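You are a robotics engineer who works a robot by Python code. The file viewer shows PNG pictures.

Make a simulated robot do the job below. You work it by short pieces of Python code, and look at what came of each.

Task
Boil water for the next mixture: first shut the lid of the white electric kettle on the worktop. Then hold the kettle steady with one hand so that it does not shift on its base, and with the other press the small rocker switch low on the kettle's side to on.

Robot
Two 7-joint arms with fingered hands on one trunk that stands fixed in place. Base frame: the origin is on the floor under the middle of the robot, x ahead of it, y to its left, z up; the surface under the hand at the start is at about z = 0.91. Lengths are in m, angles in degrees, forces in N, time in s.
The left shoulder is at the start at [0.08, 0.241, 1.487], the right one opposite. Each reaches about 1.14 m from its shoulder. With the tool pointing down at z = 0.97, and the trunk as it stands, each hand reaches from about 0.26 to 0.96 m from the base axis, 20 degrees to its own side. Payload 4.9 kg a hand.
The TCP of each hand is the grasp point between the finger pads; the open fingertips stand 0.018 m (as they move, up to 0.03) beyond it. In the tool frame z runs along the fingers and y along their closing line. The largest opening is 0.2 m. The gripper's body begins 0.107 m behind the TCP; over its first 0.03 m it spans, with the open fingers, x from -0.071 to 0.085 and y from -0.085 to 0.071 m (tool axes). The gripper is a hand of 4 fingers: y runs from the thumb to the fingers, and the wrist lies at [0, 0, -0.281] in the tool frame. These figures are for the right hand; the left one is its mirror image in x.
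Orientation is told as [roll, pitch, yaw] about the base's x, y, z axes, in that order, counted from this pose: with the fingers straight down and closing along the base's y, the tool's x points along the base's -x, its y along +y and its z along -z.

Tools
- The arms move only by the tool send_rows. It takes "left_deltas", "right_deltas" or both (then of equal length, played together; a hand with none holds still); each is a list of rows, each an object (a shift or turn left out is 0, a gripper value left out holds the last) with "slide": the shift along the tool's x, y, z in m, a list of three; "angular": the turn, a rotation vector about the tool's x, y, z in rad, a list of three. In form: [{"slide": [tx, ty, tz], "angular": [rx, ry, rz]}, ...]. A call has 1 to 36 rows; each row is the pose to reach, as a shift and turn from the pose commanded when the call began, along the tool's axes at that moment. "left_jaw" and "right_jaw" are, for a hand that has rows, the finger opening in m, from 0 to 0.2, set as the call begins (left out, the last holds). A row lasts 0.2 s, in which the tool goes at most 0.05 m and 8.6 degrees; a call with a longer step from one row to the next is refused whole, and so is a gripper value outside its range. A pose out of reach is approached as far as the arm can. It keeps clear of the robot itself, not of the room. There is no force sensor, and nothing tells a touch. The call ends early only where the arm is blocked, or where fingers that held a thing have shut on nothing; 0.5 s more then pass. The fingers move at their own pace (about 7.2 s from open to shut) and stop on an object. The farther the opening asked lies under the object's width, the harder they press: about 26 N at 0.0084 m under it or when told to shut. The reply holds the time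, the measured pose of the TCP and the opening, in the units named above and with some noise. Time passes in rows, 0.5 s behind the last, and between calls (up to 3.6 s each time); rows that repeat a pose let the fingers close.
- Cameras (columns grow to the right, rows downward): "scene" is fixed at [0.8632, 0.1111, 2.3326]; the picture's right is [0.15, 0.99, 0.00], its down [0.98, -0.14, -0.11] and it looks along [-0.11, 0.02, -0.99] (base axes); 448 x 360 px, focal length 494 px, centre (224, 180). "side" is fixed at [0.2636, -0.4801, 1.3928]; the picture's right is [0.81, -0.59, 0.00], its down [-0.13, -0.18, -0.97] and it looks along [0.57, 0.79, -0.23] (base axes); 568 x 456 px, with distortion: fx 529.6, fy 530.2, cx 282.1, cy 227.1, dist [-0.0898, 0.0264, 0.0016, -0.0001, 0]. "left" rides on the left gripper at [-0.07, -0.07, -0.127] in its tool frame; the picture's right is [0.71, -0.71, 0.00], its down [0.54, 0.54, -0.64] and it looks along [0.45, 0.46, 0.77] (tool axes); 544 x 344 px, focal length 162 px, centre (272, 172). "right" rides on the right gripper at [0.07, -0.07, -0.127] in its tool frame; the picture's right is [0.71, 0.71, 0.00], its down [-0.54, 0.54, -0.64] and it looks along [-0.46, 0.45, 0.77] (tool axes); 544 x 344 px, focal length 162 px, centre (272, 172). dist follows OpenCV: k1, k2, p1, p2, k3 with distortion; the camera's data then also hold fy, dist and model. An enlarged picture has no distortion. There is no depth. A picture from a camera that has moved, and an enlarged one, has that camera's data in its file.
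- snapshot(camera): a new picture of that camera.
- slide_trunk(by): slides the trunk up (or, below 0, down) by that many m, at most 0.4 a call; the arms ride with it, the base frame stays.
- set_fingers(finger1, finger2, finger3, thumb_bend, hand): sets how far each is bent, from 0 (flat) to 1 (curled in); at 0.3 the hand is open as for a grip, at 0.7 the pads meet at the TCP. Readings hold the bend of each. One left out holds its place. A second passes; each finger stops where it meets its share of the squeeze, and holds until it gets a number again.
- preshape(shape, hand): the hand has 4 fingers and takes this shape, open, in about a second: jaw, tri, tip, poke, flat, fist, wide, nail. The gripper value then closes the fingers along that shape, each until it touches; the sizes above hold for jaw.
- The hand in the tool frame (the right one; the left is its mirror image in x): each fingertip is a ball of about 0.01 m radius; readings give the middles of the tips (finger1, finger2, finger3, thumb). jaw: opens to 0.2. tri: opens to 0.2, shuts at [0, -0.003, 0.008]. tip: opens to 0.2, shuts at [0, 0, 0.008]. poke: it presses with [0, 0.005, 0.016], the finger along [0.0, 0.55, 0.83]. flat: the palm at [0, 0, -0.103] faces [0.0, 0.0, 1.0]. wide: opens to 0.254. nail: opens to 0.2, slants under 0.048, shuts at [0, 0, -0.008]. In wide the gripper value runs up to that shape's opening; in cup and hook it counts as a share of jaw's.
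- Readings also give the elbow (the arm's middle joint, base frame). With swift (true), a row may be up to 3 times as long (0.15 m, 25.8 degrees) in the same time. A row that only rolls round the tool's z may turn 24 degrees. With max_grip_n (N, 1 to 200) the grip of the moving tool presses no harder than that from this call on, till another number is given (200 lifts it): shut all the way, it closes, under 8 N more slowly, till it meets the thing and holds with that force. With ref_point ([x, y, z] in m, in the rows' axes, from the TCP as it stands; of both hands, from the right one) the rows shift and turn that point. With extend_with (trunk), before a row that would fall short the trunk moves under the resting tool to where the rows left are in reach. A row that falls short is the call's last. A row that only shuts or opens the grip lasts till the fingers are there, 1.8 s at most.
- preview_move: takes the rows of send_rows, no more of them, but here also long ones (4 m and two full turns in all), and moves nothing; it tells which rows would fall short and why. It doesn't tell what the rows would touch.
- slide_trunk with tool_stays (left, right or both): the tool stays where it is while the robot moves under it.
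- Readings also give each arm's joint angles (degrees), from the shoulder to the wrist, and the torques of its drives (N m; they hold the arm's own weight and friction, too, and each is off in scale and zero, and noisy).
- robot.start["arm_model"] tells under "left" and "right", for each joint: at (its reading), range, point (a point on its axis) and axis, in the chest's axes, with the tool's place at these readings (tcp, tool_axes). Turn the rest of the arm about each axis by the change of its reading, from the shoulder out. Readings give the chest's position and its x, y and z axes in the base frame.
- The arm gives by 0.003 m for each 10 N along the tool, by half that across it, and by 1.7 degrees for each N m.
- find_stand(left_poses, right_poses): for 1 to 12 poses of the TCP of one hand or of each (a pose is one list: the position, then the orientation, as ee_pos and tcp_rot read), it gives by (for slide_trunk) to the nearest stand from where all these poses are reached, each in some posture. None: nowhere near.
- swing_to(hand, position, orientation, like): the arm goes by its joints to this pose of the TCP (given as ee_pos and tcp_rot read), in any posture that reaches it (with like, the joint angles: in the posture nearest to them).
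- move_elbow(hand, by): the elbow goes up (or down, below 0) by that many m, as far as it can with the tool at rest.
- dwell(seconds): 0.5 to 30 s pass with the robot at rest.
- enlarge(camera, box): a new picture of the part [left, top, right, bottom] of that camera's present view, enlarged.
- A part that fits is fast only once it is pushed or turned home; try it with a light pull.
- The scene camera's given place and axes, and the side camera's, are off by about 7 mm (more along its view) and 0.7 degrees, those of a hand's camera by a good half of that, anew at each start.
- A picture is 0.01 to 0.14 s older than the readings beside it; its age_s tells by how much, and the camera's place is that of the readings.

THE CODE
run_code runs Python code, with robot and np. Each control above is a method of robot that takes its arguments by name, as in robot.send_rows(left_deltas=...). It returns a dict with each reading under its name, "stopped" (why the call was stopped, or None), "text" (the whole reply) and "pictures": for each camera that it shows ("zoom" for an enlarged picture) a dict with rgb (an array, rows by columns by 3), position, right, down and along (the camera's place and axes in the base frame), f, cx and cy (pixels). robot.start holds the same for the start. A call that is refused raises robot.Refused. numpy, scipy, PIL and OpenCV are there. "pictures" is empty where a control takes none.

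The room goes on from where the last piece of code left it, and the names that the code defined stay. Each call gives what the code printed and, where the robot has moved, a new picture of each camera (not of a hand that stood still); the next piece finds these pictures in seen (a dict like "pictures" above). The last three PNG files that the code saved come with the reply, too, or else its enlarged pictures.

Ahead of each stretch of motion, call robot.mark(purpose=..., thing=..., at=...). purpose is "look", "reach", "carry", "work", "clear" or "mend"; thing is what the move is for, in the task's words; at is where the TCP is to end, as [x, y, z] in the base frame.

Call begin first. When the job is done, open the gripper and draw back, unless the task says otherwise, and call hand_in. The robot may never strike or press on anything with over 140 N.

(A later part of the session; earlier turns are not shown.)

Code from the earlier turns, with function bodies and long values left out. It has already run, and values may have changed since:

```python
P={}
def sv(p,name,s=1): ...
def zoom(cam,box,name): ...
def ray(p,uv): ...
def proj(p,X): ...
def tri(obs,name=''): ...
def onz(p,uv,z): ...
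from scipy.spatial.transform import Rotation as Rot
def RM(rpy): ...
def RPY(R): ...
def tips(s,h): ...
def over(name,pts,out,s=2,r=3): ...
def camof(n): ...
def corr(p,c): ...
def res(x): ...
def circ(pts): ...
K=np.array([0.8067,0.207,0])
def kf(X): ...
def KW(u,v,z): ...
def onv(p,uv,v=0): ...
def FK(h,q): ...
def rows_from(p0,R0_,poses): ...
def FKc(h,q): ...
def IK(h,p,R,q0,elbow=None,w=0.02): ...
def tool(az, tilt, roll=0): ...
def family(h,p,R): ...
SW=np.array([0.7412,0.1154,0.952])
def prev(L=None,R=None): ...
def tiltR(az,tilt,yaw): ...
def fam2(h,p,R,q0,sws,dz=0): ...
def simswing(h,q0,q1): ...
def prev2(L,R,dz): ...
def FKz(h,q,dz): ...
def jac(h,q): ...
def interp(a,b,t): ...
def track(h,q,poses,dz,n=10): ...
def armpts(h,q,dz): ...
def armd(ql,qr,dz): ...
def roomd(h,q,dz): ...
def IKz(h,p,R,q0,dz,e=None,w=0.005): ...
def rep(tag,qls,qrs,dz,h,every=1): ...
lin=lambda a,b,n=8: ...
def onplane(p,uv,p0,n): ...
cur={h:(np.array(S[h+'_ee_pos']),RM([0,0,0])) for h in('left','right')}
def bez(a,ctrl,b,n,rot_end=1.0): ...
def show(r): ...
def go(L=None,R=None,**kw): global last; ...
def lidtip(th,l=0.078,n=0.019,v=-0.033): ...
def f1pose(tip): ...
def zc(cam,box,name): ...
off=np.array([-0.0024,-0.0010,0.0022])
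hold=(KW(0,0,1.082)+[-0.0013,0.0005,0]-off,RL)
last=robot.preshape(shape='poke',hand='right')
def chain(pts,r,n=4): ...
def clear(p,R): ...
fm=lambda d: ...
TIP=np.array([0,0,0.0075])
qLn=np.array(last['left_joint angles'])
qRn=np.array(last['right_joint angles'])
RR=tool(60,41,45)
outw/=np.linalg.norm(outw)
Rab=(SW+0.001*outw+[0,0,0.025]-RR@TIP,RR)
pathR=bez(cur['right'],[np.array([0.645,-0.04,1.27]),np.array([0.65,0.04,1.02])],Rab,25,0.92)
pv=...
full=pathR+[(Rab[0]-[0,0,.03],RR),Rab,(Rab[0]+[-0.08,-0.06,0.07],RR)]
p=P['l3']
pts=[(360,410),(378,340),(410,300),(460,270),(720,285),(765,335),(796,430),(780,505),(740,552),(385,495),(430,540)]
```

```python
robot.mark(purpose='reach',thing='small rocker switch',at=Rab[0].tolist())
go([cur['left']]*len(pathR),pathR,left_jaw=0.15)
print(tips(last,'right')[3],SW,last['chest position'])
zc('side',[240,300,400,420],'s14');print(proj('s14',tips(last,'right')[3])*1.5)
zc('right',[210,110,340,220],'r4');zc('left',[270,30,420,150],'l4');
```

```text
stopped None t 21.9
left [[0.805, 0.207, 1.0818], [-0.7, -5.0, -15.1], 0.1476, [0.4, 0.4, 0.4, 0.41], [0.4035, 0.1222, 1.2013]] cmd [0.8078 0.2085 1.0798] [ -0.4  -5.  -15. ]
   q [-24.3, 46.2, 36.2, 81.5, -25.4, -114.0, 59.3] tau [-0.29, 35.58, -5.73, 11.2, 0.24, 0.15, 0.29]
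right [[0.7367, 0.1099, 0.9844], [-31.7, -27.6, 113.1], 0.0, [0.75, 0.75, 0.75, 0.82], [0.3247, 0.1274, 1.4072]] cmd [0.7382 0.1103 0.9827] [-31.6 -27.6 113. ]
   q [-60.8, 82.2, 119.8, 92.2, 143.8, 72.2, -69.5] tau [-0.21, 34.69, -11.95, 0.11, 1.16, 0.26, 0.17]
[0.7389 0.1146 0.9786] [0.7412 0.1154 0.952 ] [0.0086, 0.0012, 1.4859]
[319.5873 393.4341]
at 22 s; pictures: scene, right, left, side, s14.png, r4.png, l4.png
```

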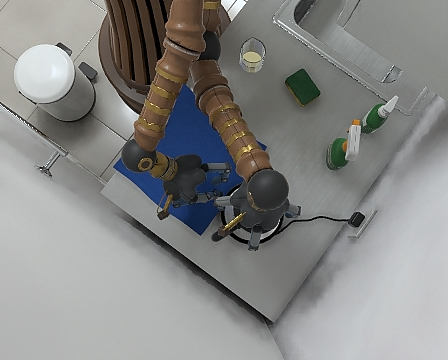

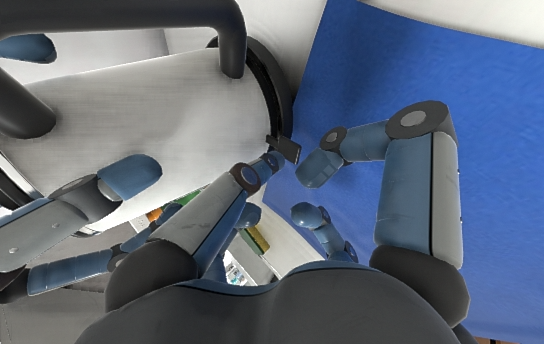

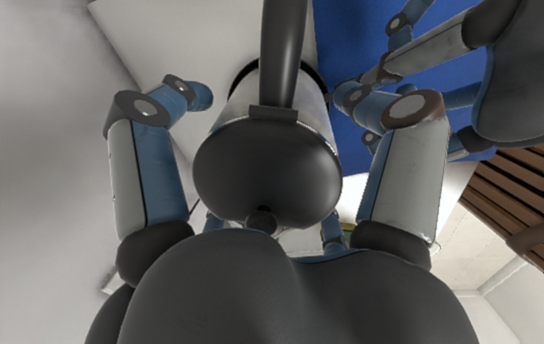

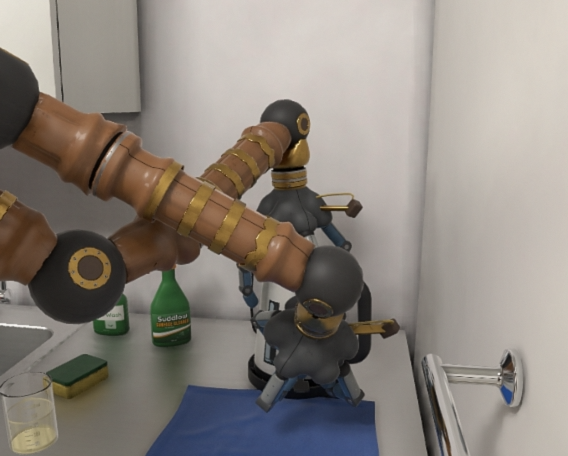

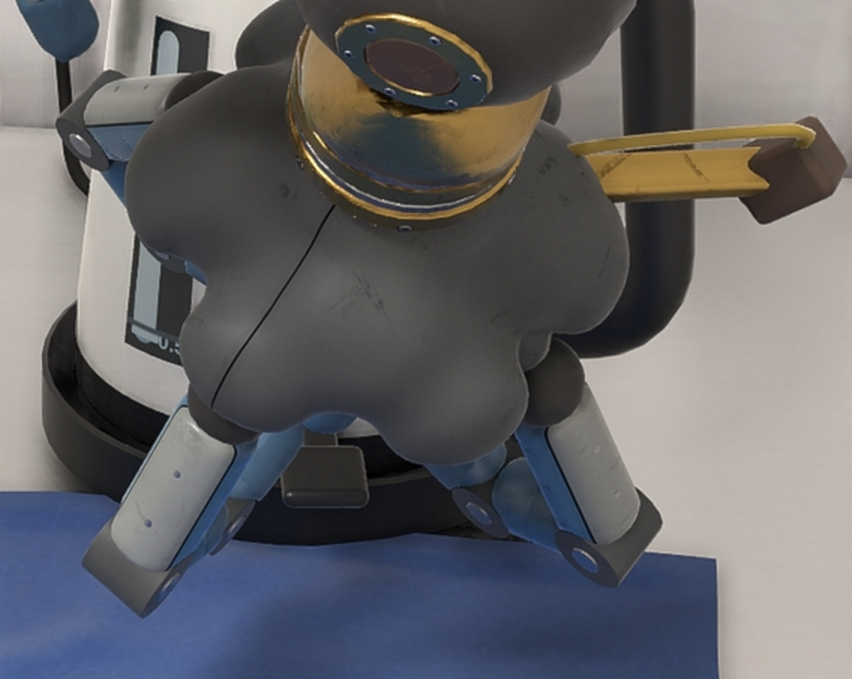

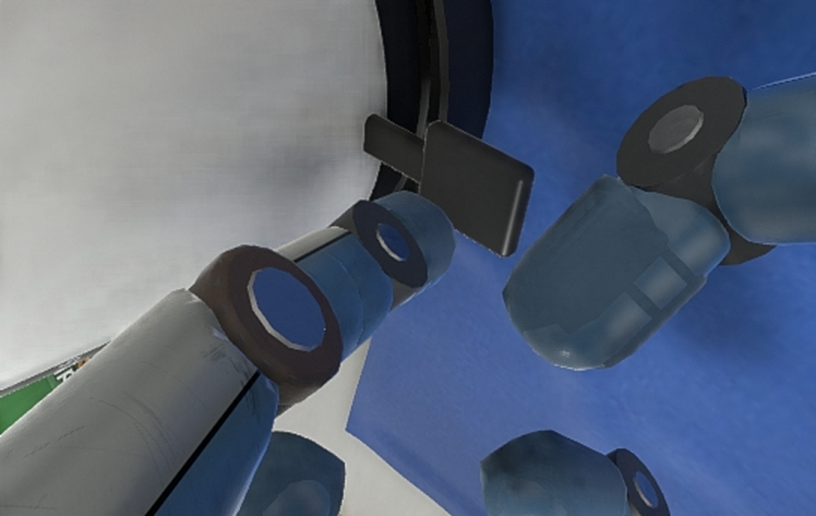

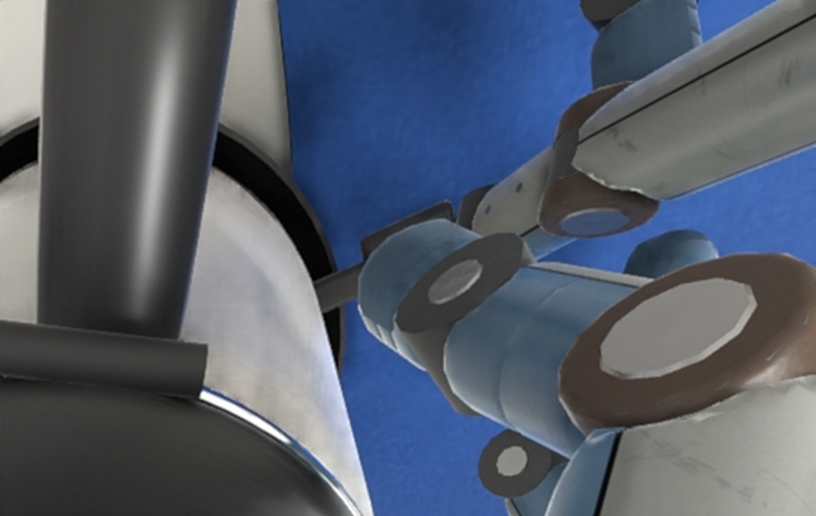

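```python
print('arms',armd(np.array(last['left_joint angles']),np.array(last['right_joint angles']),0))
t=tips(last,'right')[3];print(proj('r4',t)*1.5,proj('r4',[t[0],t[1],.952])*1.5,proj('r4',SW)*1.5)
robot.mark(purpose='work',thing='white electric kettle',at=(hold[0]+off).tolist())
go([cur['left']]*2,left_jaw=0.115,max_grip_n=15)
print(last['left_fingertips'],[np.linalg.norm(kf(t)[:2]).round(4) for t in tips(last,'left')])
zc('side',[240,300,400,420],'s15');zc('right',[0,0,330,300],'r5');zc('left',[90,30,460,290],'l5');
prev(None,[(Rab[0]+[0.0015,0,-d],RR) for d in(.01,.02,.03,.035)])
```

```text
arms 0.113
[381.9987 243.5162] [456.2962 193.5683] [450.706  185.2977]
stopped None t 23.6
left [[0.8052, 0.2072, 1.0815], [-0.7, -5.0, -15.1], 0.1191, [0.46, 0.46, 0.46, 0.47], [0.4118, 0.1217, 1.2003]] cmd [0.8078 0.2085 1.0798] [ -0.4  -5.  -15. ]
   q [-24.3, 46.2, 36.2, 81.5, -25.4, -114.0, 59.3] tau [-0.58, 36.21, -6.08, 11.24, 0.3, -0.24, 0.3]
right [[0.7368, 0.1099, 0.9842], [-31.7, -27.6, 113.1], 0.0, [0.75, 0.75, 0.75, 0.82], [0.3247, 0.1274, 1.4072]] cmd [0.7382 0.1103 0.9827] [-31.6 -27.6 113. ]
   q [-60.8, 82.2, 119.8, 92.2, 143.8, 72.2, -69.5] tau [0.2, 35.49, -12.02, 1.45, 1.23, 0.62, 0.03]
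[[-0.0706, -0.0006, 0.0075], [0.0, 0.0706, 0.0076], [0.0705, -0.0001, 0.0079], [-0.0001, -0.068, 0.0086]] [np.float64(0.0695), np.float64(0.0703), np.float64(0.071), np.float64(0.0683)]
every row is in reach
right fingertips at the last pose, as now bent (base frame): [[0.737, 0.06, 0.962], [0.695, 0.084, 0.962], [0.714, 0.116, 0.993], [0.741, 0.115, 0.942]]
at 24 s; pictures: scene, left, side, s15.png, r5.png, l5.png
```

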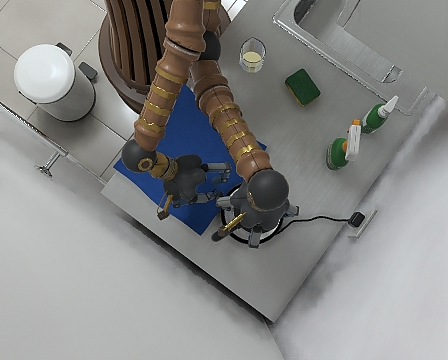

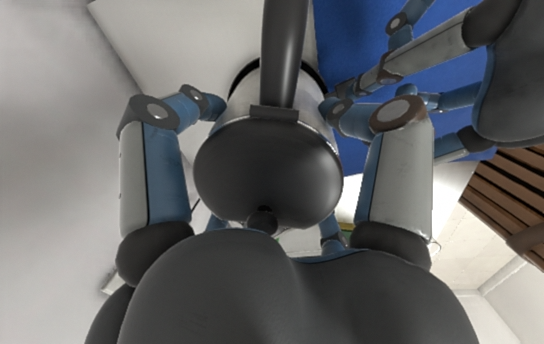

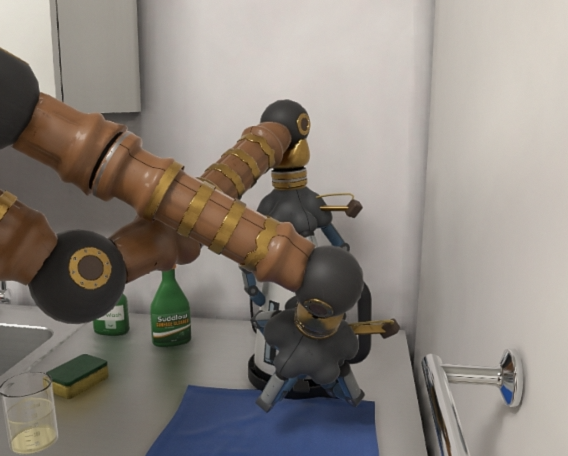

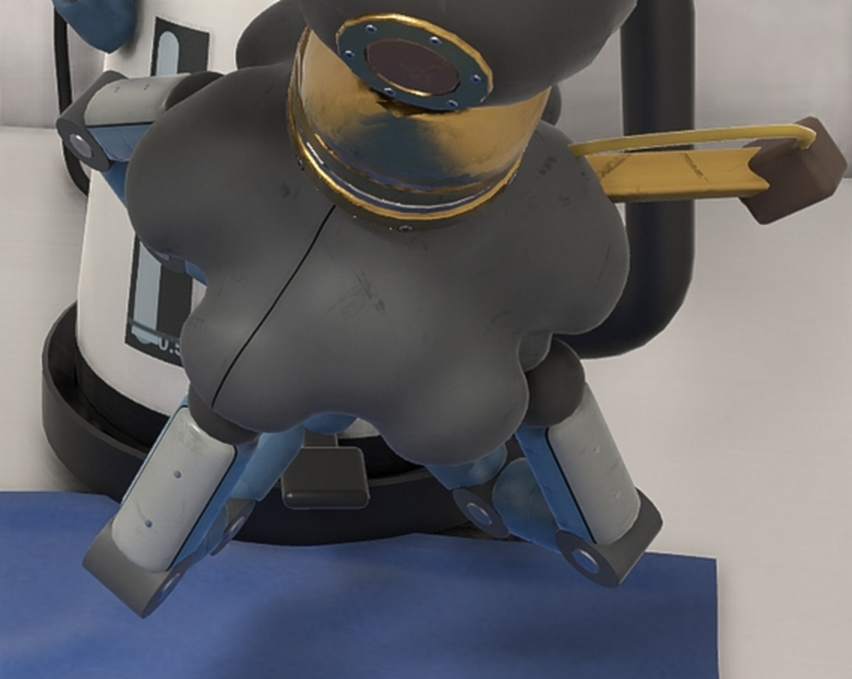

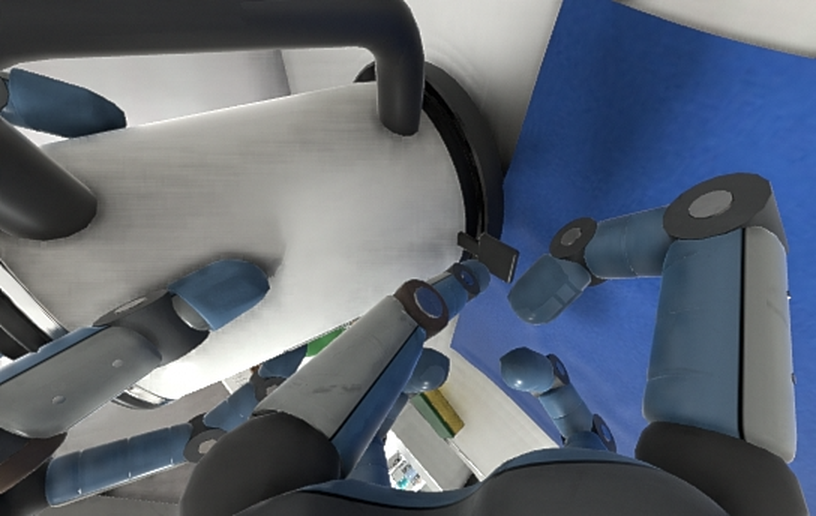

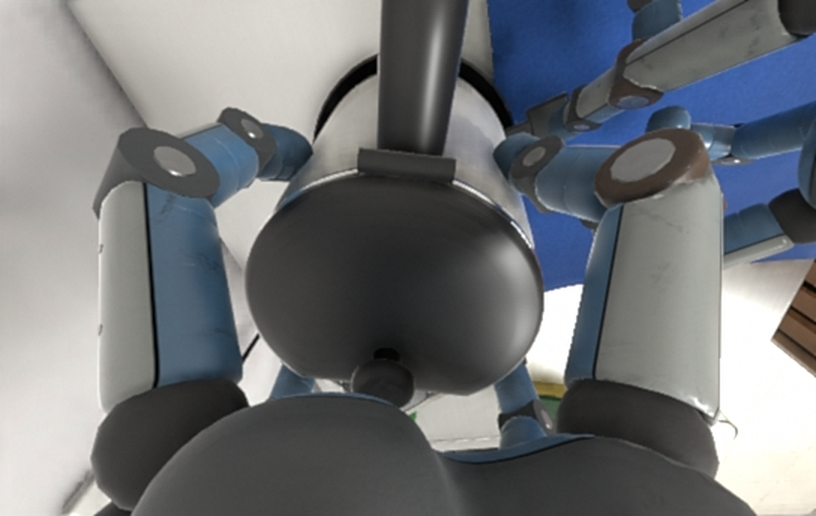

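```python
path=[(Rab[0]+[0.0012*min(1,d/.012),0,-d],RR) for d in(.003,.008,.013,.017,.020,.023,.0255)]
robot.mark(purpose='work',thing='small rocker switch',at=path[-1][0].tolist())
go(None,path)
print(tips(last,'right')[3],last['right_fingertips'][3],'arms',armd(np.array(last['left_joint angles']),np.array(last['right_joint angles']),0))
zc('side',[240,300,400,420],'s16');zc('right',[210,110,340,220],'r6');zc('left',[270,30,420,150],'l6');
```

```text
stopped None t 25.5
left [[0.8048, 0.2067, 1.0813], [-0.5, -5.2, -15.1], 0.1193, [0.46, 0.46, 0.45, 0.47], [0.4053, 0.1223, 1.2022]] cmd [0.8078 0.2085 1.0798] [ -0.4  -5.  -15. ]
   q [-24.3, 46.1, 36.1, 81.6, -25.4, -113.9, 59.3] tau [0.36, 36.58, -6.37, 12.38, 0.03, 0.12, 0.42]
right [[0.7386, 0.1108, 0.9593], [-31.8, -27.5, 113.2], 0.0, [0.75, 0.75, 0.75, 0.82], [0.3365, 0.1199, 1.3978]] cmd [0.7394 0.1103 0.9572] [-31.6 -27.6 113. ]
   q [-59.0, 81.7, 122.5, 89.6, 144.0, 69.7, -71.6] tau [1.13, 33.26, -10.18, 0.66, 0.6, -0.12, 0.02]
[0.7409 0.1155 0.9535] [-0.0004, 0.0002, 0.0078] arms 0.117
at 26 s; pictures: scene, right, side, s16.png, r6.png, l6.png
```

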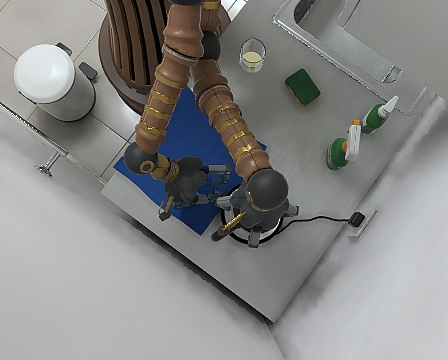

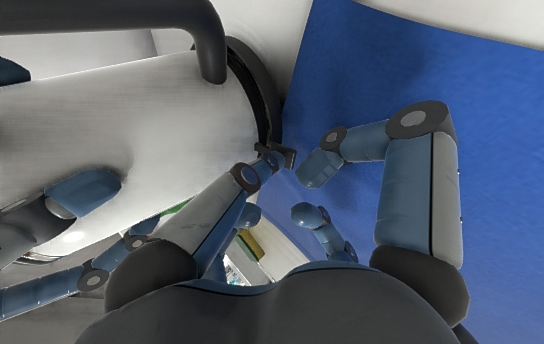

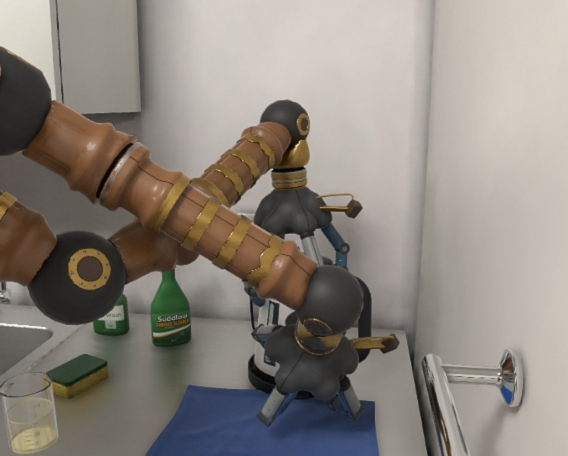

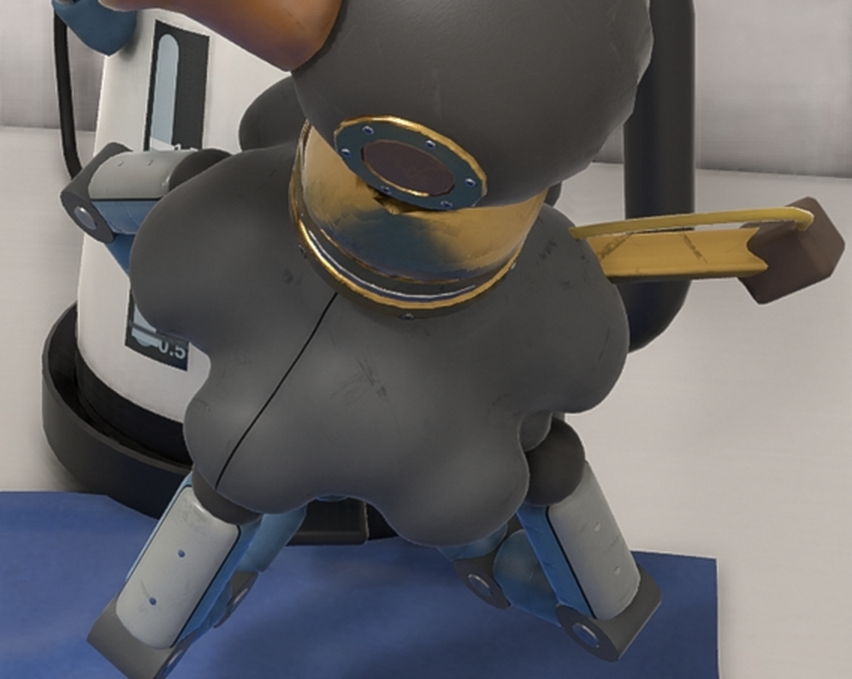

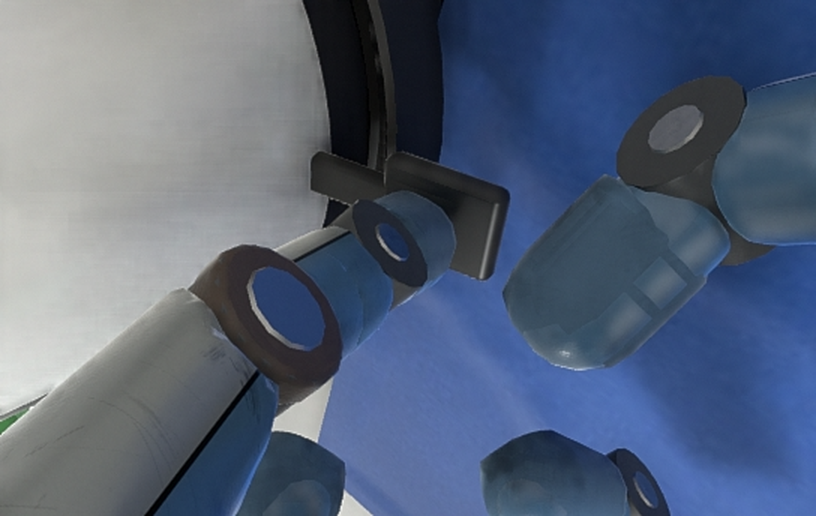

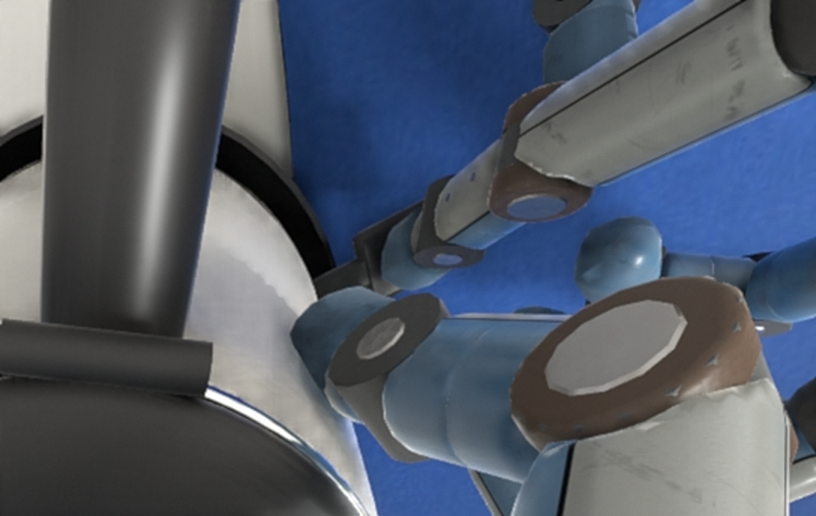

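```python
p0=cur['right'][0]
path=[(p0+[0,0,-d]-outw*d*0.25,RR) for d in(.0016,.003)]
robot.mark(purpose='work',thing='small rocker switch',at=path[-1][0].tolist())
go(None,path)
print(tips(last,'right')[3],last['right_fingertips'][3],'arms',armd(np.array(last['left_joint angles']),np.array(last['right_joint angles']),0))
zc('side',[240,300,400,420],'s17');zc('right',[210,110,340,220],'r7');zc('left',[270,30,420,150],'l7');
```

```text
stopped None t 26.2
left [[0.8057, 0.2059, 1.081], [-0.3, -5.2, -15.0], 0.1193, [0.46, 0.46, 0.45, 0.47], [0.4048, 0.1199, 1.2003]] cmd [0.8078 0.2085 1.0798] [ -0.4  -5.  -15. ]
   q [-24.4, 46.1, 36.1, 81.6, -25.5, -113.8, 59.3] tau [0.3, 37.66, -5.75, 12.95, -0.06, 0.2, 0.41]
right [[0.7386, 0.111, 0.959], [-32.0, -27.7, 113.3], 0.0, [0.75, 0.75, 0.75, 0.79], [0.3361, 0.1156, 1.3978]] cmd [0.7398 0.1109 0.9542] [-31.6 -27.6 113. ]
   q [-59.0, 81.5, 122.5, 89.4, 144.3, 69.7, -71.7] tau [0.35, 27.4, -7.63, 1.49, -0.22, -0.64, -0.06]
[0.7409 0.1151 0.9525] [0.0005, 0.0006, 0.008] arms 0.116
at 26 s; pictures: scene, side, s17.png, r7.png, l7.png
```

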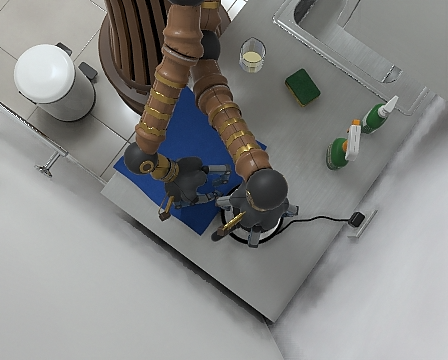

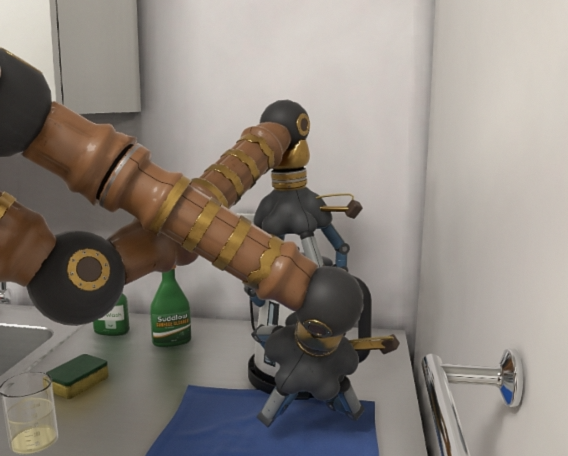

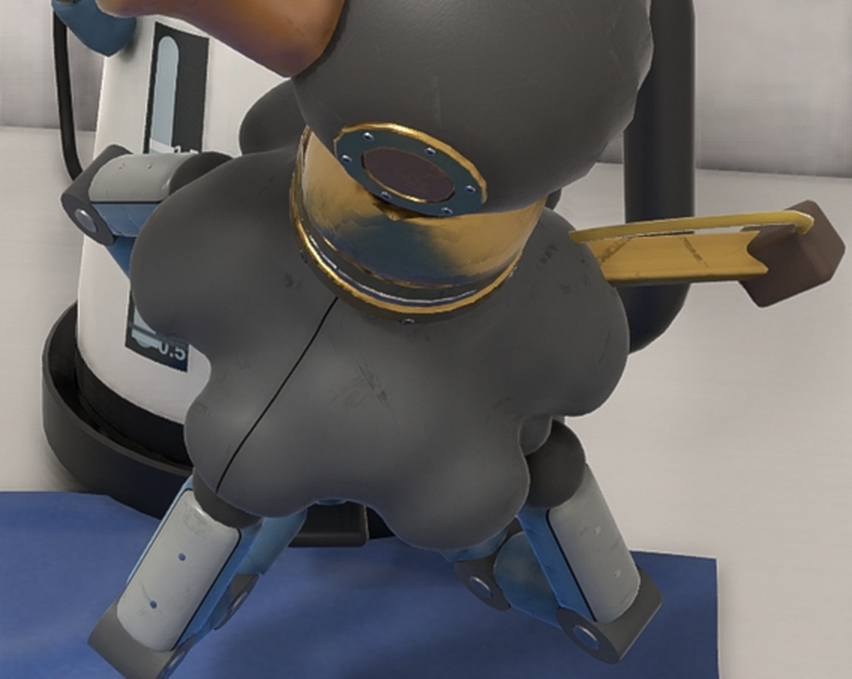

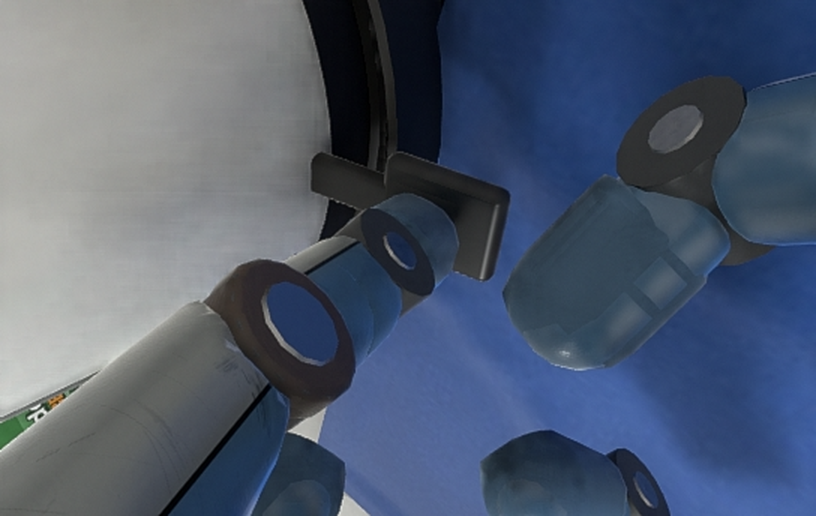

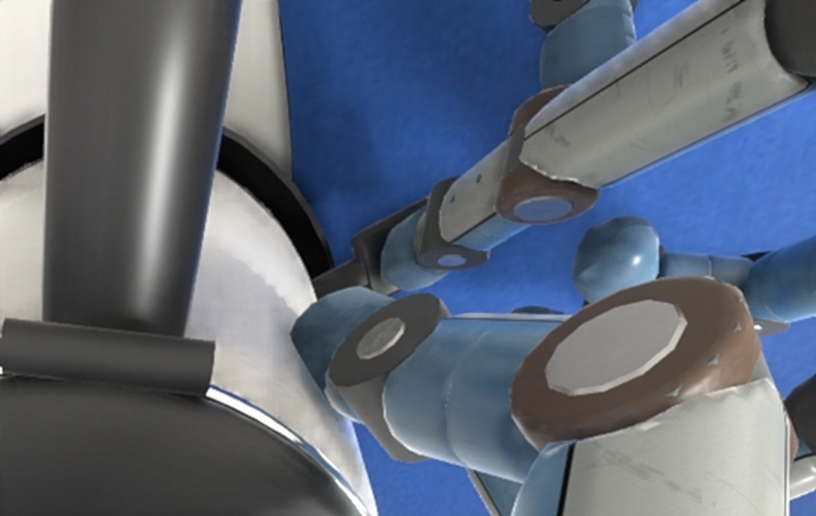

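```python
p0=cur['right'][0]
Rback=(np.array([0.655,0.02,1.08]),RR)
pathRb=bez(cur['right'],[p0+[-0.003,-0.004,0.05]],Rback,11)
print([fm(clear(p,R)) for p,R in pathRb[1::3]])
Lback=(KW(0.03,0.085,1.255),tiltR(-20,28,-15))
pathLb=bez(cur['left'],[hold[0]+[0,0,0.13]],Lback,13)
t=robot.preview_move(left_deltas=rows_from(*cur['left'],[cur['left']]*11+pathLb),right_deltas=rows_from(*cur['right'],pathRb+[Rback]*13))['text'];print(t)
if 'right hand would' not in t:
    robot.mark(purpose='clear',thing='small rocker switch',at=Rback[0].tolist())
    go(None,pathRb)
    zc('side',[240,300,400,420],'s18');zc('right',[210,110,340,220],'r8');zc('left',[270,30,420,150],'l8');
```

```text
['table 0.030 body 0.031 handle 0.075 left 0.030 wall 0.069', 'table 0.080 body 0.074 handle 0.113 left 0.049 wall 0.067', 'table 0.125 body 0.135 handle 0.163 left 0.098 wall 0.065', 'table 0.142 body 0.162 handle 0.186 left 0.123 wall 0.065']
left hand would fall short: row 20, 21, 22, 23, 24 (row 20: the arm would meet the other arm; short by 0.014 m and 2.0 degrees; another posture of the arm reaches the last pose; with extend_with the robot looks for a place from which the rows are in reach)
left fingertips at the last pose, as now bent (base frame): [[0.779, 0.18, 1.283], [0.738, 0.264, 1.247], [0.658, 0.211, 1.217], [0.701, 0.131, 1.253]]
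right fingertips at the last pose, as now bent (base frame): [[0.652, -0.03, 1.094], [0.611, -0.006, 1.094], [0.629, 0.025, 1.126], [0.655, 0.024, 1.074]]
stopped None t 28.9
left [[0.8048, 0.2072, 1.0816], [-0.6, -5.1, -14.9], 0.1188, [0.46, 0.46, 0.46, 0.46], [0.4062, 0.1205, 1.2012]] cmd [0.8078 0.2085 1.0798] [ -0.4  -5.  -15. ]
   q [-24.2, 46.3, 36.1, 81.5, -25.5, -114.0, 59.3] tau [-1.18, 35.62, -5.96, 11.39, 0.35, -0.32, 0.32]
right [[0.6532, 0.0207, 1.0809], [-31.7, -27.6, 113.1], 0.0, [0.75, 0.75, 0.75, 0.82], [0.3096, 0.1471, 1.4702]] cmd [0.655 0.02  1.08 ] [-31.6 -27.6 113. ]
   q [-63.8, 90.3, 117.0, 116.8, 139.2, 87.2, -79.8] tau [-0.42, 31.5, -12.08, 0.88, 1.26, 0.72, 0.1]
at 29 s; pictures: scene, right, side, s18.png, r8.png, l8.png
```

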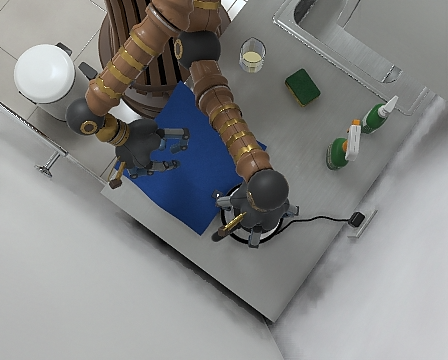

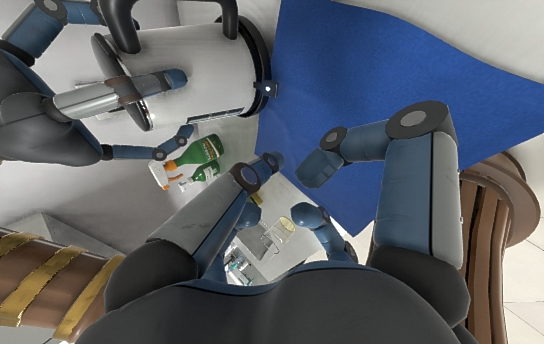

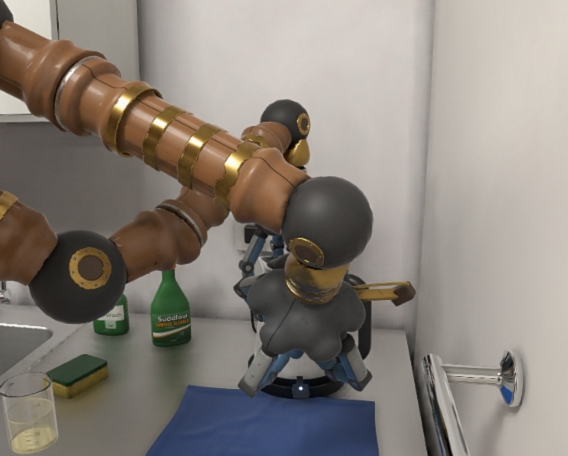

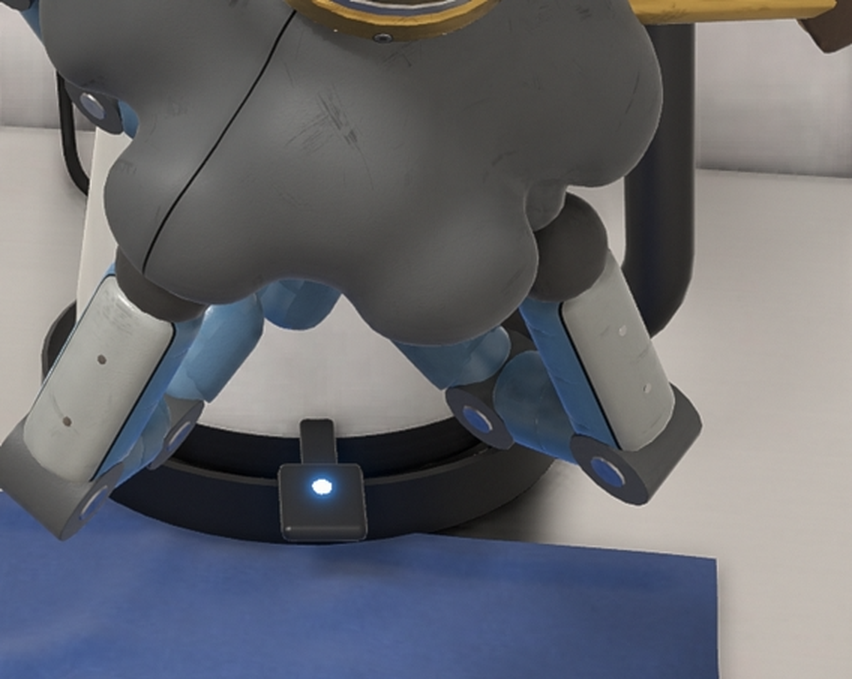

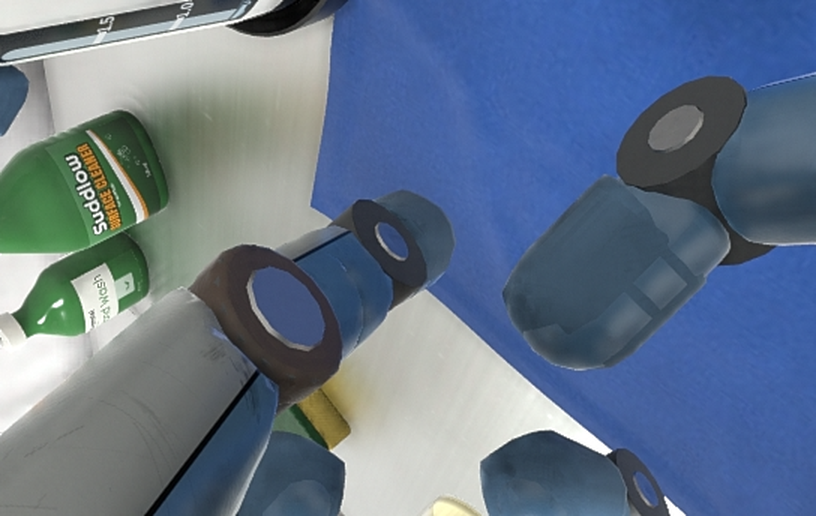

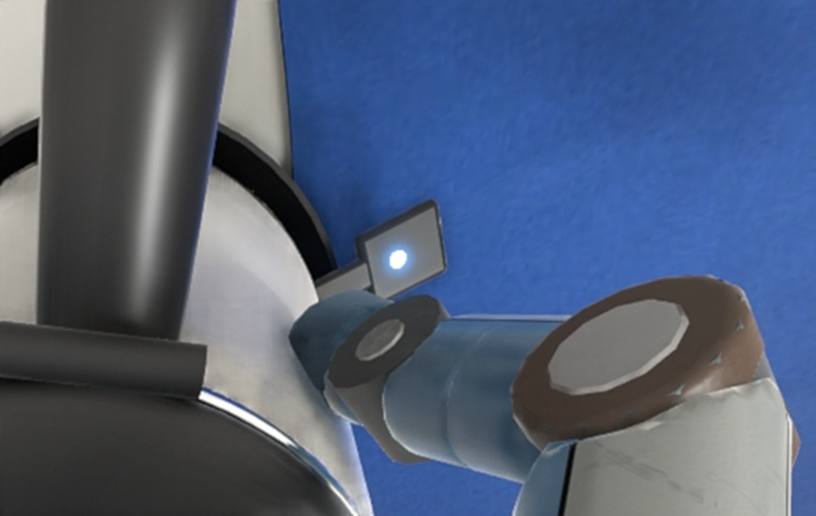

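```python
LSo=[]
for dx,dy in[(1,0),(0,1),(-1,0),(0,-1)]: LSo+=chain([(dx*r,dy*r,z) for r,z in[(.10,.008),(.10,-.019),(.092,-.056),(.055,-.103)]],.013)
LO=np.array([a for a,b in LSo])
KP=np.array([KW(r*np.cos(a),r*np.sin(a),z) for r,z in[(.066,1.06),(.063,1.09),(.061,1.12),(.03,1.134)] for a in np.arange(36)*np.pi/18]+[KW(.013,0,1.152),KW(.082,0,1.12),KW(-.09,0,1.12),KW(-.125,0,1.11)])
def kclear(path): return min((np.linalg.norm((p+LO@R.T)[:,None]-KP,axis=2).min()-.013) for p,R in path)
opts={}
for nm,pos,R in[('a',[0.79,0.25,1.25],tiltR(-20,28,-15)),('b',[0.78,0.27,1.25],tiltR(-40,25,-15)),('c',[0.76,0.29,1.25],tiltR(-30,30,-15)),('d',[0.80,0.22,1.25],tiltR(-40,25,-15)),('e',[0.76,0.26,1.24],tiltR(-35,35,-15))]:
    b=(np.array(pos),R);pa=bez(cur['left'],[hold[0]+[-0.01,0.004,0.13]],b,13);opts[nm]=pa
    print(nm,round(kclear(pa),3),round(kclear(pa[-1:]),3));prev(pa)
    rep('  sim',track('left',np.array(last['left_joint angles']),pa,0,1),[np.array(last['right_joint angles'])],0,'left',6)
```

```text
a 0.019 0.082
every row is in reach
left fingertips at the last pose, as now bent (base frame): [[0.853, 0.232, 1.278], [0.811, 0.316, 1.242], [0.731, 0.263, 1.211], [0.774, 0.182, 1.247]]
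  sim [ -31.   50.   46.   94.  -30. -114.   51.] tcp [0.801 0.215 1.158] el [0.4  0.08 1.22] arms 0.135 room [0.25  0.26  0.232]
  sim [ -34.   57.   55.  106.  -31. -115.   39.] tcp [0.79  0.248 1.248] el [0.42 0.05 1.26] arms 0.113 room [0.2   0.304 0.223]
b 0.019 0.103
left hand would fall short: row 8, 9, 10, 11, 12, 13 (row 8: the arm would meet the other arm; short by 0.018 m and 2.0 degrees; another posture of the arm reaches the last pose; with extend_with the robot looks for a place from which the rows are in reach)
left fingertips at the last pose, as now bent (base frame): [[0.845, 0.252, 1.272], [0.802, 0.333, 1.232], [0.717, 0.281, 1.217], [0.761, 0.203, 1.257]]
  sim [ -33.   57.   56.   91.  -38. -114.   44.] tcp [0.8   0.218 1.162] el [0.42 0.06 1.26] arms 0.114 room [0.255 0.263 0.226]
  sim [ -34.   71.   69.  101.  -47. -115.   27.] tcp [0.781 0.268 1.248] el [0.45 0.03 1.36] arms 0.042 room [0.181 0.324 0.204]
c 0.019 0.11
left hand would fall short: row 9, 10, 11, 12, 13 (row 9: the arm would meet the other arm; short by 0.017 m and 2.0 degrees; another posture of the arm reaches the last pose; with extend_with the robot looks for a place from which the rows are in reach)
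left fingertips at the last pose, as now bent (base frame): [[0.823, 0.273, 1.279], [0.783, 0.354, 1.236], [0.701, 0.301, 1.211], [0.742, 0.222, 1.254]]
  sim [ -34.   55.   54.   95.  -35. -114.   44.] tcp [0.796 0.223 1.168] el [0.41 0.06 1.25] arms 0.121 room [0.246 0.271 0.229]
  sim [ -36.   67.   69.  109.  -40. -115.   24.] tcp [0.761 0.288 1.249] el [0.44 0.03 1.33] arms 0.061 room [0.136 0.356 0.211]
d 0.019 0.08
left hand would fall short: row 8, 9, 10, 11, 12, 13 (row 8: the arm would meet the other arm; short by 0.004 m and 0.0 degrees; another posture of the arm reaches the last pose; with extend_with the robot looks for a place from which the rows are in reach)
left fingertips at the last pose, as now bent (base frame): [[0.865, 0.202, 1.272], [0.822, 0.283, 1.232], [0.737, 0.231, 1.217], [0.781, 0.153, 1.257]]
  sim [ -33.   55.   54.   90.  -35. -114.   47.] tcp [0.803 0.211 1.155] el [0.42 0.06 1.25] arms 0.119 room [0.258 0.256 0.229]
  sim [ -36.   68.   65.   98.  -42. -115.   35.] tcp [0.8   0.22  1.248] el [0.44 0.02 1.33] arms 0.053 room [0.228 0.276 0.225]
e 0.019 0.088
left hand would fall short: row 10, 11, 12, 13 (row 10: the arm would meet the other arm; short by 0.018 m and 3.0 degrees; another posture of the arm reaches the last pose; with extend_with the robot looks for a place from which the rows are in reach)
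left fingertips at the last pose, as now bent (base frame): [[0.821, 0.245, 1.273], [0.784, 0.322, 1.221], [0.703, 0.268, 1.197], [0.741, 0.193, 1.249]]
  sim [ -32.   52.   52.   95.  -29. -115.   48.] tcp [0.797 0.217 1.159] el [0.41 0.07 1.23] arms 0.131 room [0.237 0.268 0.231]
  sim [ -38.   67.   73.  111.  -35. -115.   25.] tcp [0.761 0.258 1.239] el [0.43 0.01 1.32] arms 0.057 room [0.134 0.341 0.229]
at 29 s; pictures: scene, side
```

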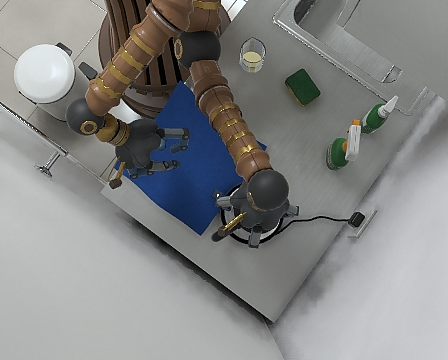

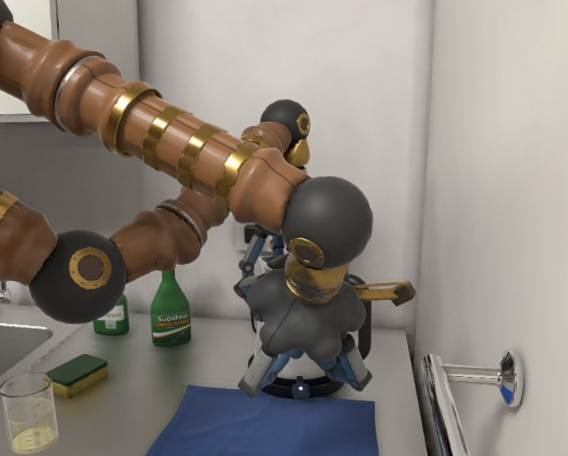

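```python
for nm,pos,R in[('f',[0.76,0.29,1.26],tiltR(0,38,-15)),('g',[0.74,0.31,1.26],tiltR(5,42,-15)),('h',[0.75,0.30,1.27],tiltR(-5,45,-15)),('i',[0.77,0.28,1.28],tiltR(-5,40,-15))]:
    b=(np.array(pos),R);pa=bez(cur['left'],[hold[0]+[-0.004,0.0,0.14]],b,14);opts[nm]=pa
    print(nm,round(kclear(pa),3),round(kclear(pa[-1:]),3));prev(pa)
    X=b[0]+LO@R.T;print('  back wall',((1.334-X[:,0]-X[:,1])/2**.5).min().round(3))
    rep('  sim',track('left',np.array(last['left_joint angles']),pa,0,1),[np.array(last['right_joint angles'])],0,'left',7)
```

```text
f 0.02 0.093
every row is in reach
left fingertips at the last pose, as now bent (base frame): [[0.818, 0.27, 1.298], [0.778, 0.357, 1.267], [0.709, 0.307, 1.213], [0.75, 0.223, 1.245]]
  back wall 0.115
  sim [ -27.   44.   35.  101.  -23. -115.   56.] tcp [0.796 0.225 1.185] el [0.39 0.11 1.19] arms 0.155 room [0.232 0.272 0.239]
  sim [ -26.   40.   38.  120.  -16. -113.   50.] tcp [0.76 0.29 1.26] el [0.37 0.13 1.16] arms 0.17 room [0.145 0.356 0.231]
g 0.02 0.095
every row is in reach
left fingertips at the last pose, as now bent (base frame): [[0.795, 0.289, 1.3], [0.756, 0.377, 1.272], [0.692, 0.329, 1.211], [0.732, 0.244, 1.24]]
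  back wall 0.117
  sim [ -27.   42.   35.  104.  -24. -114.   55.] tcp [0.79  0.232 1.192] el [0.38 0.11 1.18] arms 0.16 room [0.228 0.282 0.241]
  sim [ -26.   35.   38.  125.  -15. -110.   49.] tcp [0.74 0.31 1.26] el [0.35 0.14 1.14] arms 0.183 room [0.122 0.384 0.237]
h 0.02 0.107
every row is in reach
left fingertips at the last pose, as now bent (base frame): [[0.802, 0.282, 1.315], [0.769, 0.367, 1.275], [0.706, 0.315, 1.217], [0.74, 0.232, 1.258]]
  back wall 0.114
  sim [ -27.   42.   37.  105.  -20. -114.   55.] tcp [0.793 0.229 1.192] el [0.38 0.11 1.18] arms 0.16 room [0.219 0.282 0.239]
  sim [ -27.   37.   43.  125.   -8. -110.   50.] tcp [0.75 0.3  1.27] el [0.36 0.13 1.15] arms 0.177 room [0.102 0.377 0.233]
i 0.02 0.104
every row is in reach
left fingertips at the last pose, as now bent (base frame): [[0.826, 0.261, 1.321], [0.789, 0.347, 1.284], [0.721, 0.295, 1.231], [0.759, 0.212, 1.268]]
  back wall 0.114
  sim [ -27.   44.   36.  102.  -22. -115.   56.] tcp [0.798 0.223 1.19 ] el [0.39 0.11 1.19] arms 0.154 room [0.228 0.272 0.238]
  sim [ -26.   42.   39.  119.  -14. -113.   50.] tcp [0.77 0.28 1.28] el [0.38 0.12 1.18] arms 0.161 room [0.143 0.346 0.23 ]
at 29 s; pictures: scene, side
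```

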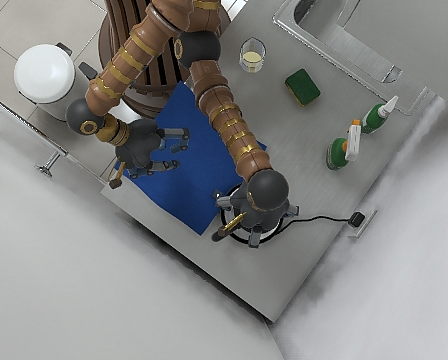

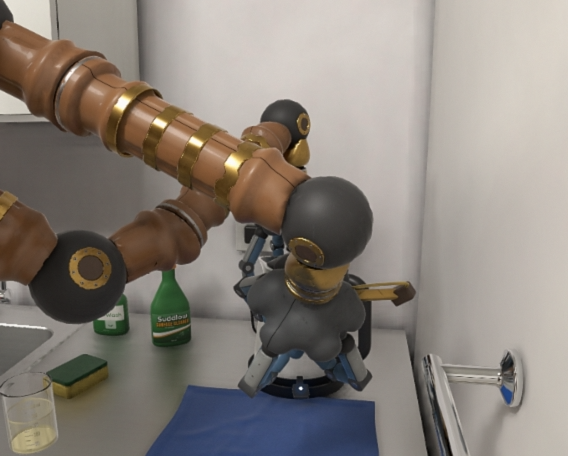

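```python
Lback=(np.array([0.765,0.285,1.295]),tiltR(0,41,-15));pathLb=bez(cur['left'],[hold[0]+[-0.004,0.0,0.14]],Lback,14)
t=robot.preview_move(left_deltas=rows_from(*cur['left'],pathLb))['text'];print(t,kclear(pathLb))
if 'every row' not in t: pathLb=opts['i']
robot.mark(purpose='clear',thing='white electric kettle',at=pathLb[-1][0].tolist())
go([cur['left']],left_jaw=0.155)
if last['left_grip_width']>0.145:
    go(pathLb,left_jaw=0.2)
zc('side',[240,300,400,420],'s19');zc('right',[60,0,320,160],'r9');zc('scene',[195,160,305,260],'t7');
```

```text
every row is in reach
left fingertips at the last pose, as now bent (base frame): [[0.821, 0.265, 1.336], [0.783, 0.352, 1.303], [0.717, 0.302, 1.246], [0.755, 0.218, 1.279]] 0.01959571171572242
stopped None t 30.4
left [[0.8045, 0.207, 1.0818], [-0.6, -5.1, -15.0], 0.1509, [0.39, 0.39, 0.39, 0.4], [0.4054, 0.1216, 1.2023]] cmd [0.8078 0.2085 1.0798] [ -0.4  -5.  -15. ]
   q [-24.3, 46.3, 36.1, 81.5, -25.4, -114.0, 59.3] tau [-0.15, 35.86, -6.2, 11.02, 0.29, 0.09, 0.36]
right [[0.653, 0.0209, 1.0808], [-31.7, -27.6, 113.1], 0.0, [0.75, 0.75, 0.75, 0.82], [0.3096, 0.1471, 1.4702]] cmd [0.655 0.02  1.08 ] [-31.6 -27.6 113. ]
   q [-63.9, 90.3, 117.0, 116.8, 139.2, 87.2, -79.7] tau [0.85, 30.7, -12.34, 1.36, 1.06, 0.71, 0.05]
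stopped None t 33.7
left [[0.7639, 0.2852, 1.2959], [12.5, -39.0, -19.6], 0.1985, [0.3, 0.3, 0.3, 0.3], [0.3854, 0.1286, 1.1768]] cmd [0.765 0.285 1.295] [ 12.7 -39.3 -19.5]
   q [-24.8, 42.2, 36.1, 121.0, -16.5, -113.7, 49.8] tau [-0.72, 30.12, -6.03, 8.35, 0.7, 0.98, 0.45]
right [[0.6531, 0.0209, 1.0808], [-31.7, -27.6, 113.1], 0.0, [0.75, 0.75, 0.75, 0.82], [0.3104, 0.144, 1.4685]] cmd [0.655 0.02  1.08 ] [-31.6 -27.6 113. ]
   q [-63.8, 90.3, 117.0, 116.7, 139.2, 87.2, -79.7] tau [-0.51, 30.41, -11.81, 1.45, 1.06, 0.63, 0.14]
at 34 s; pictures: scene, left, side, s19.png, r9.png, t7.png
```

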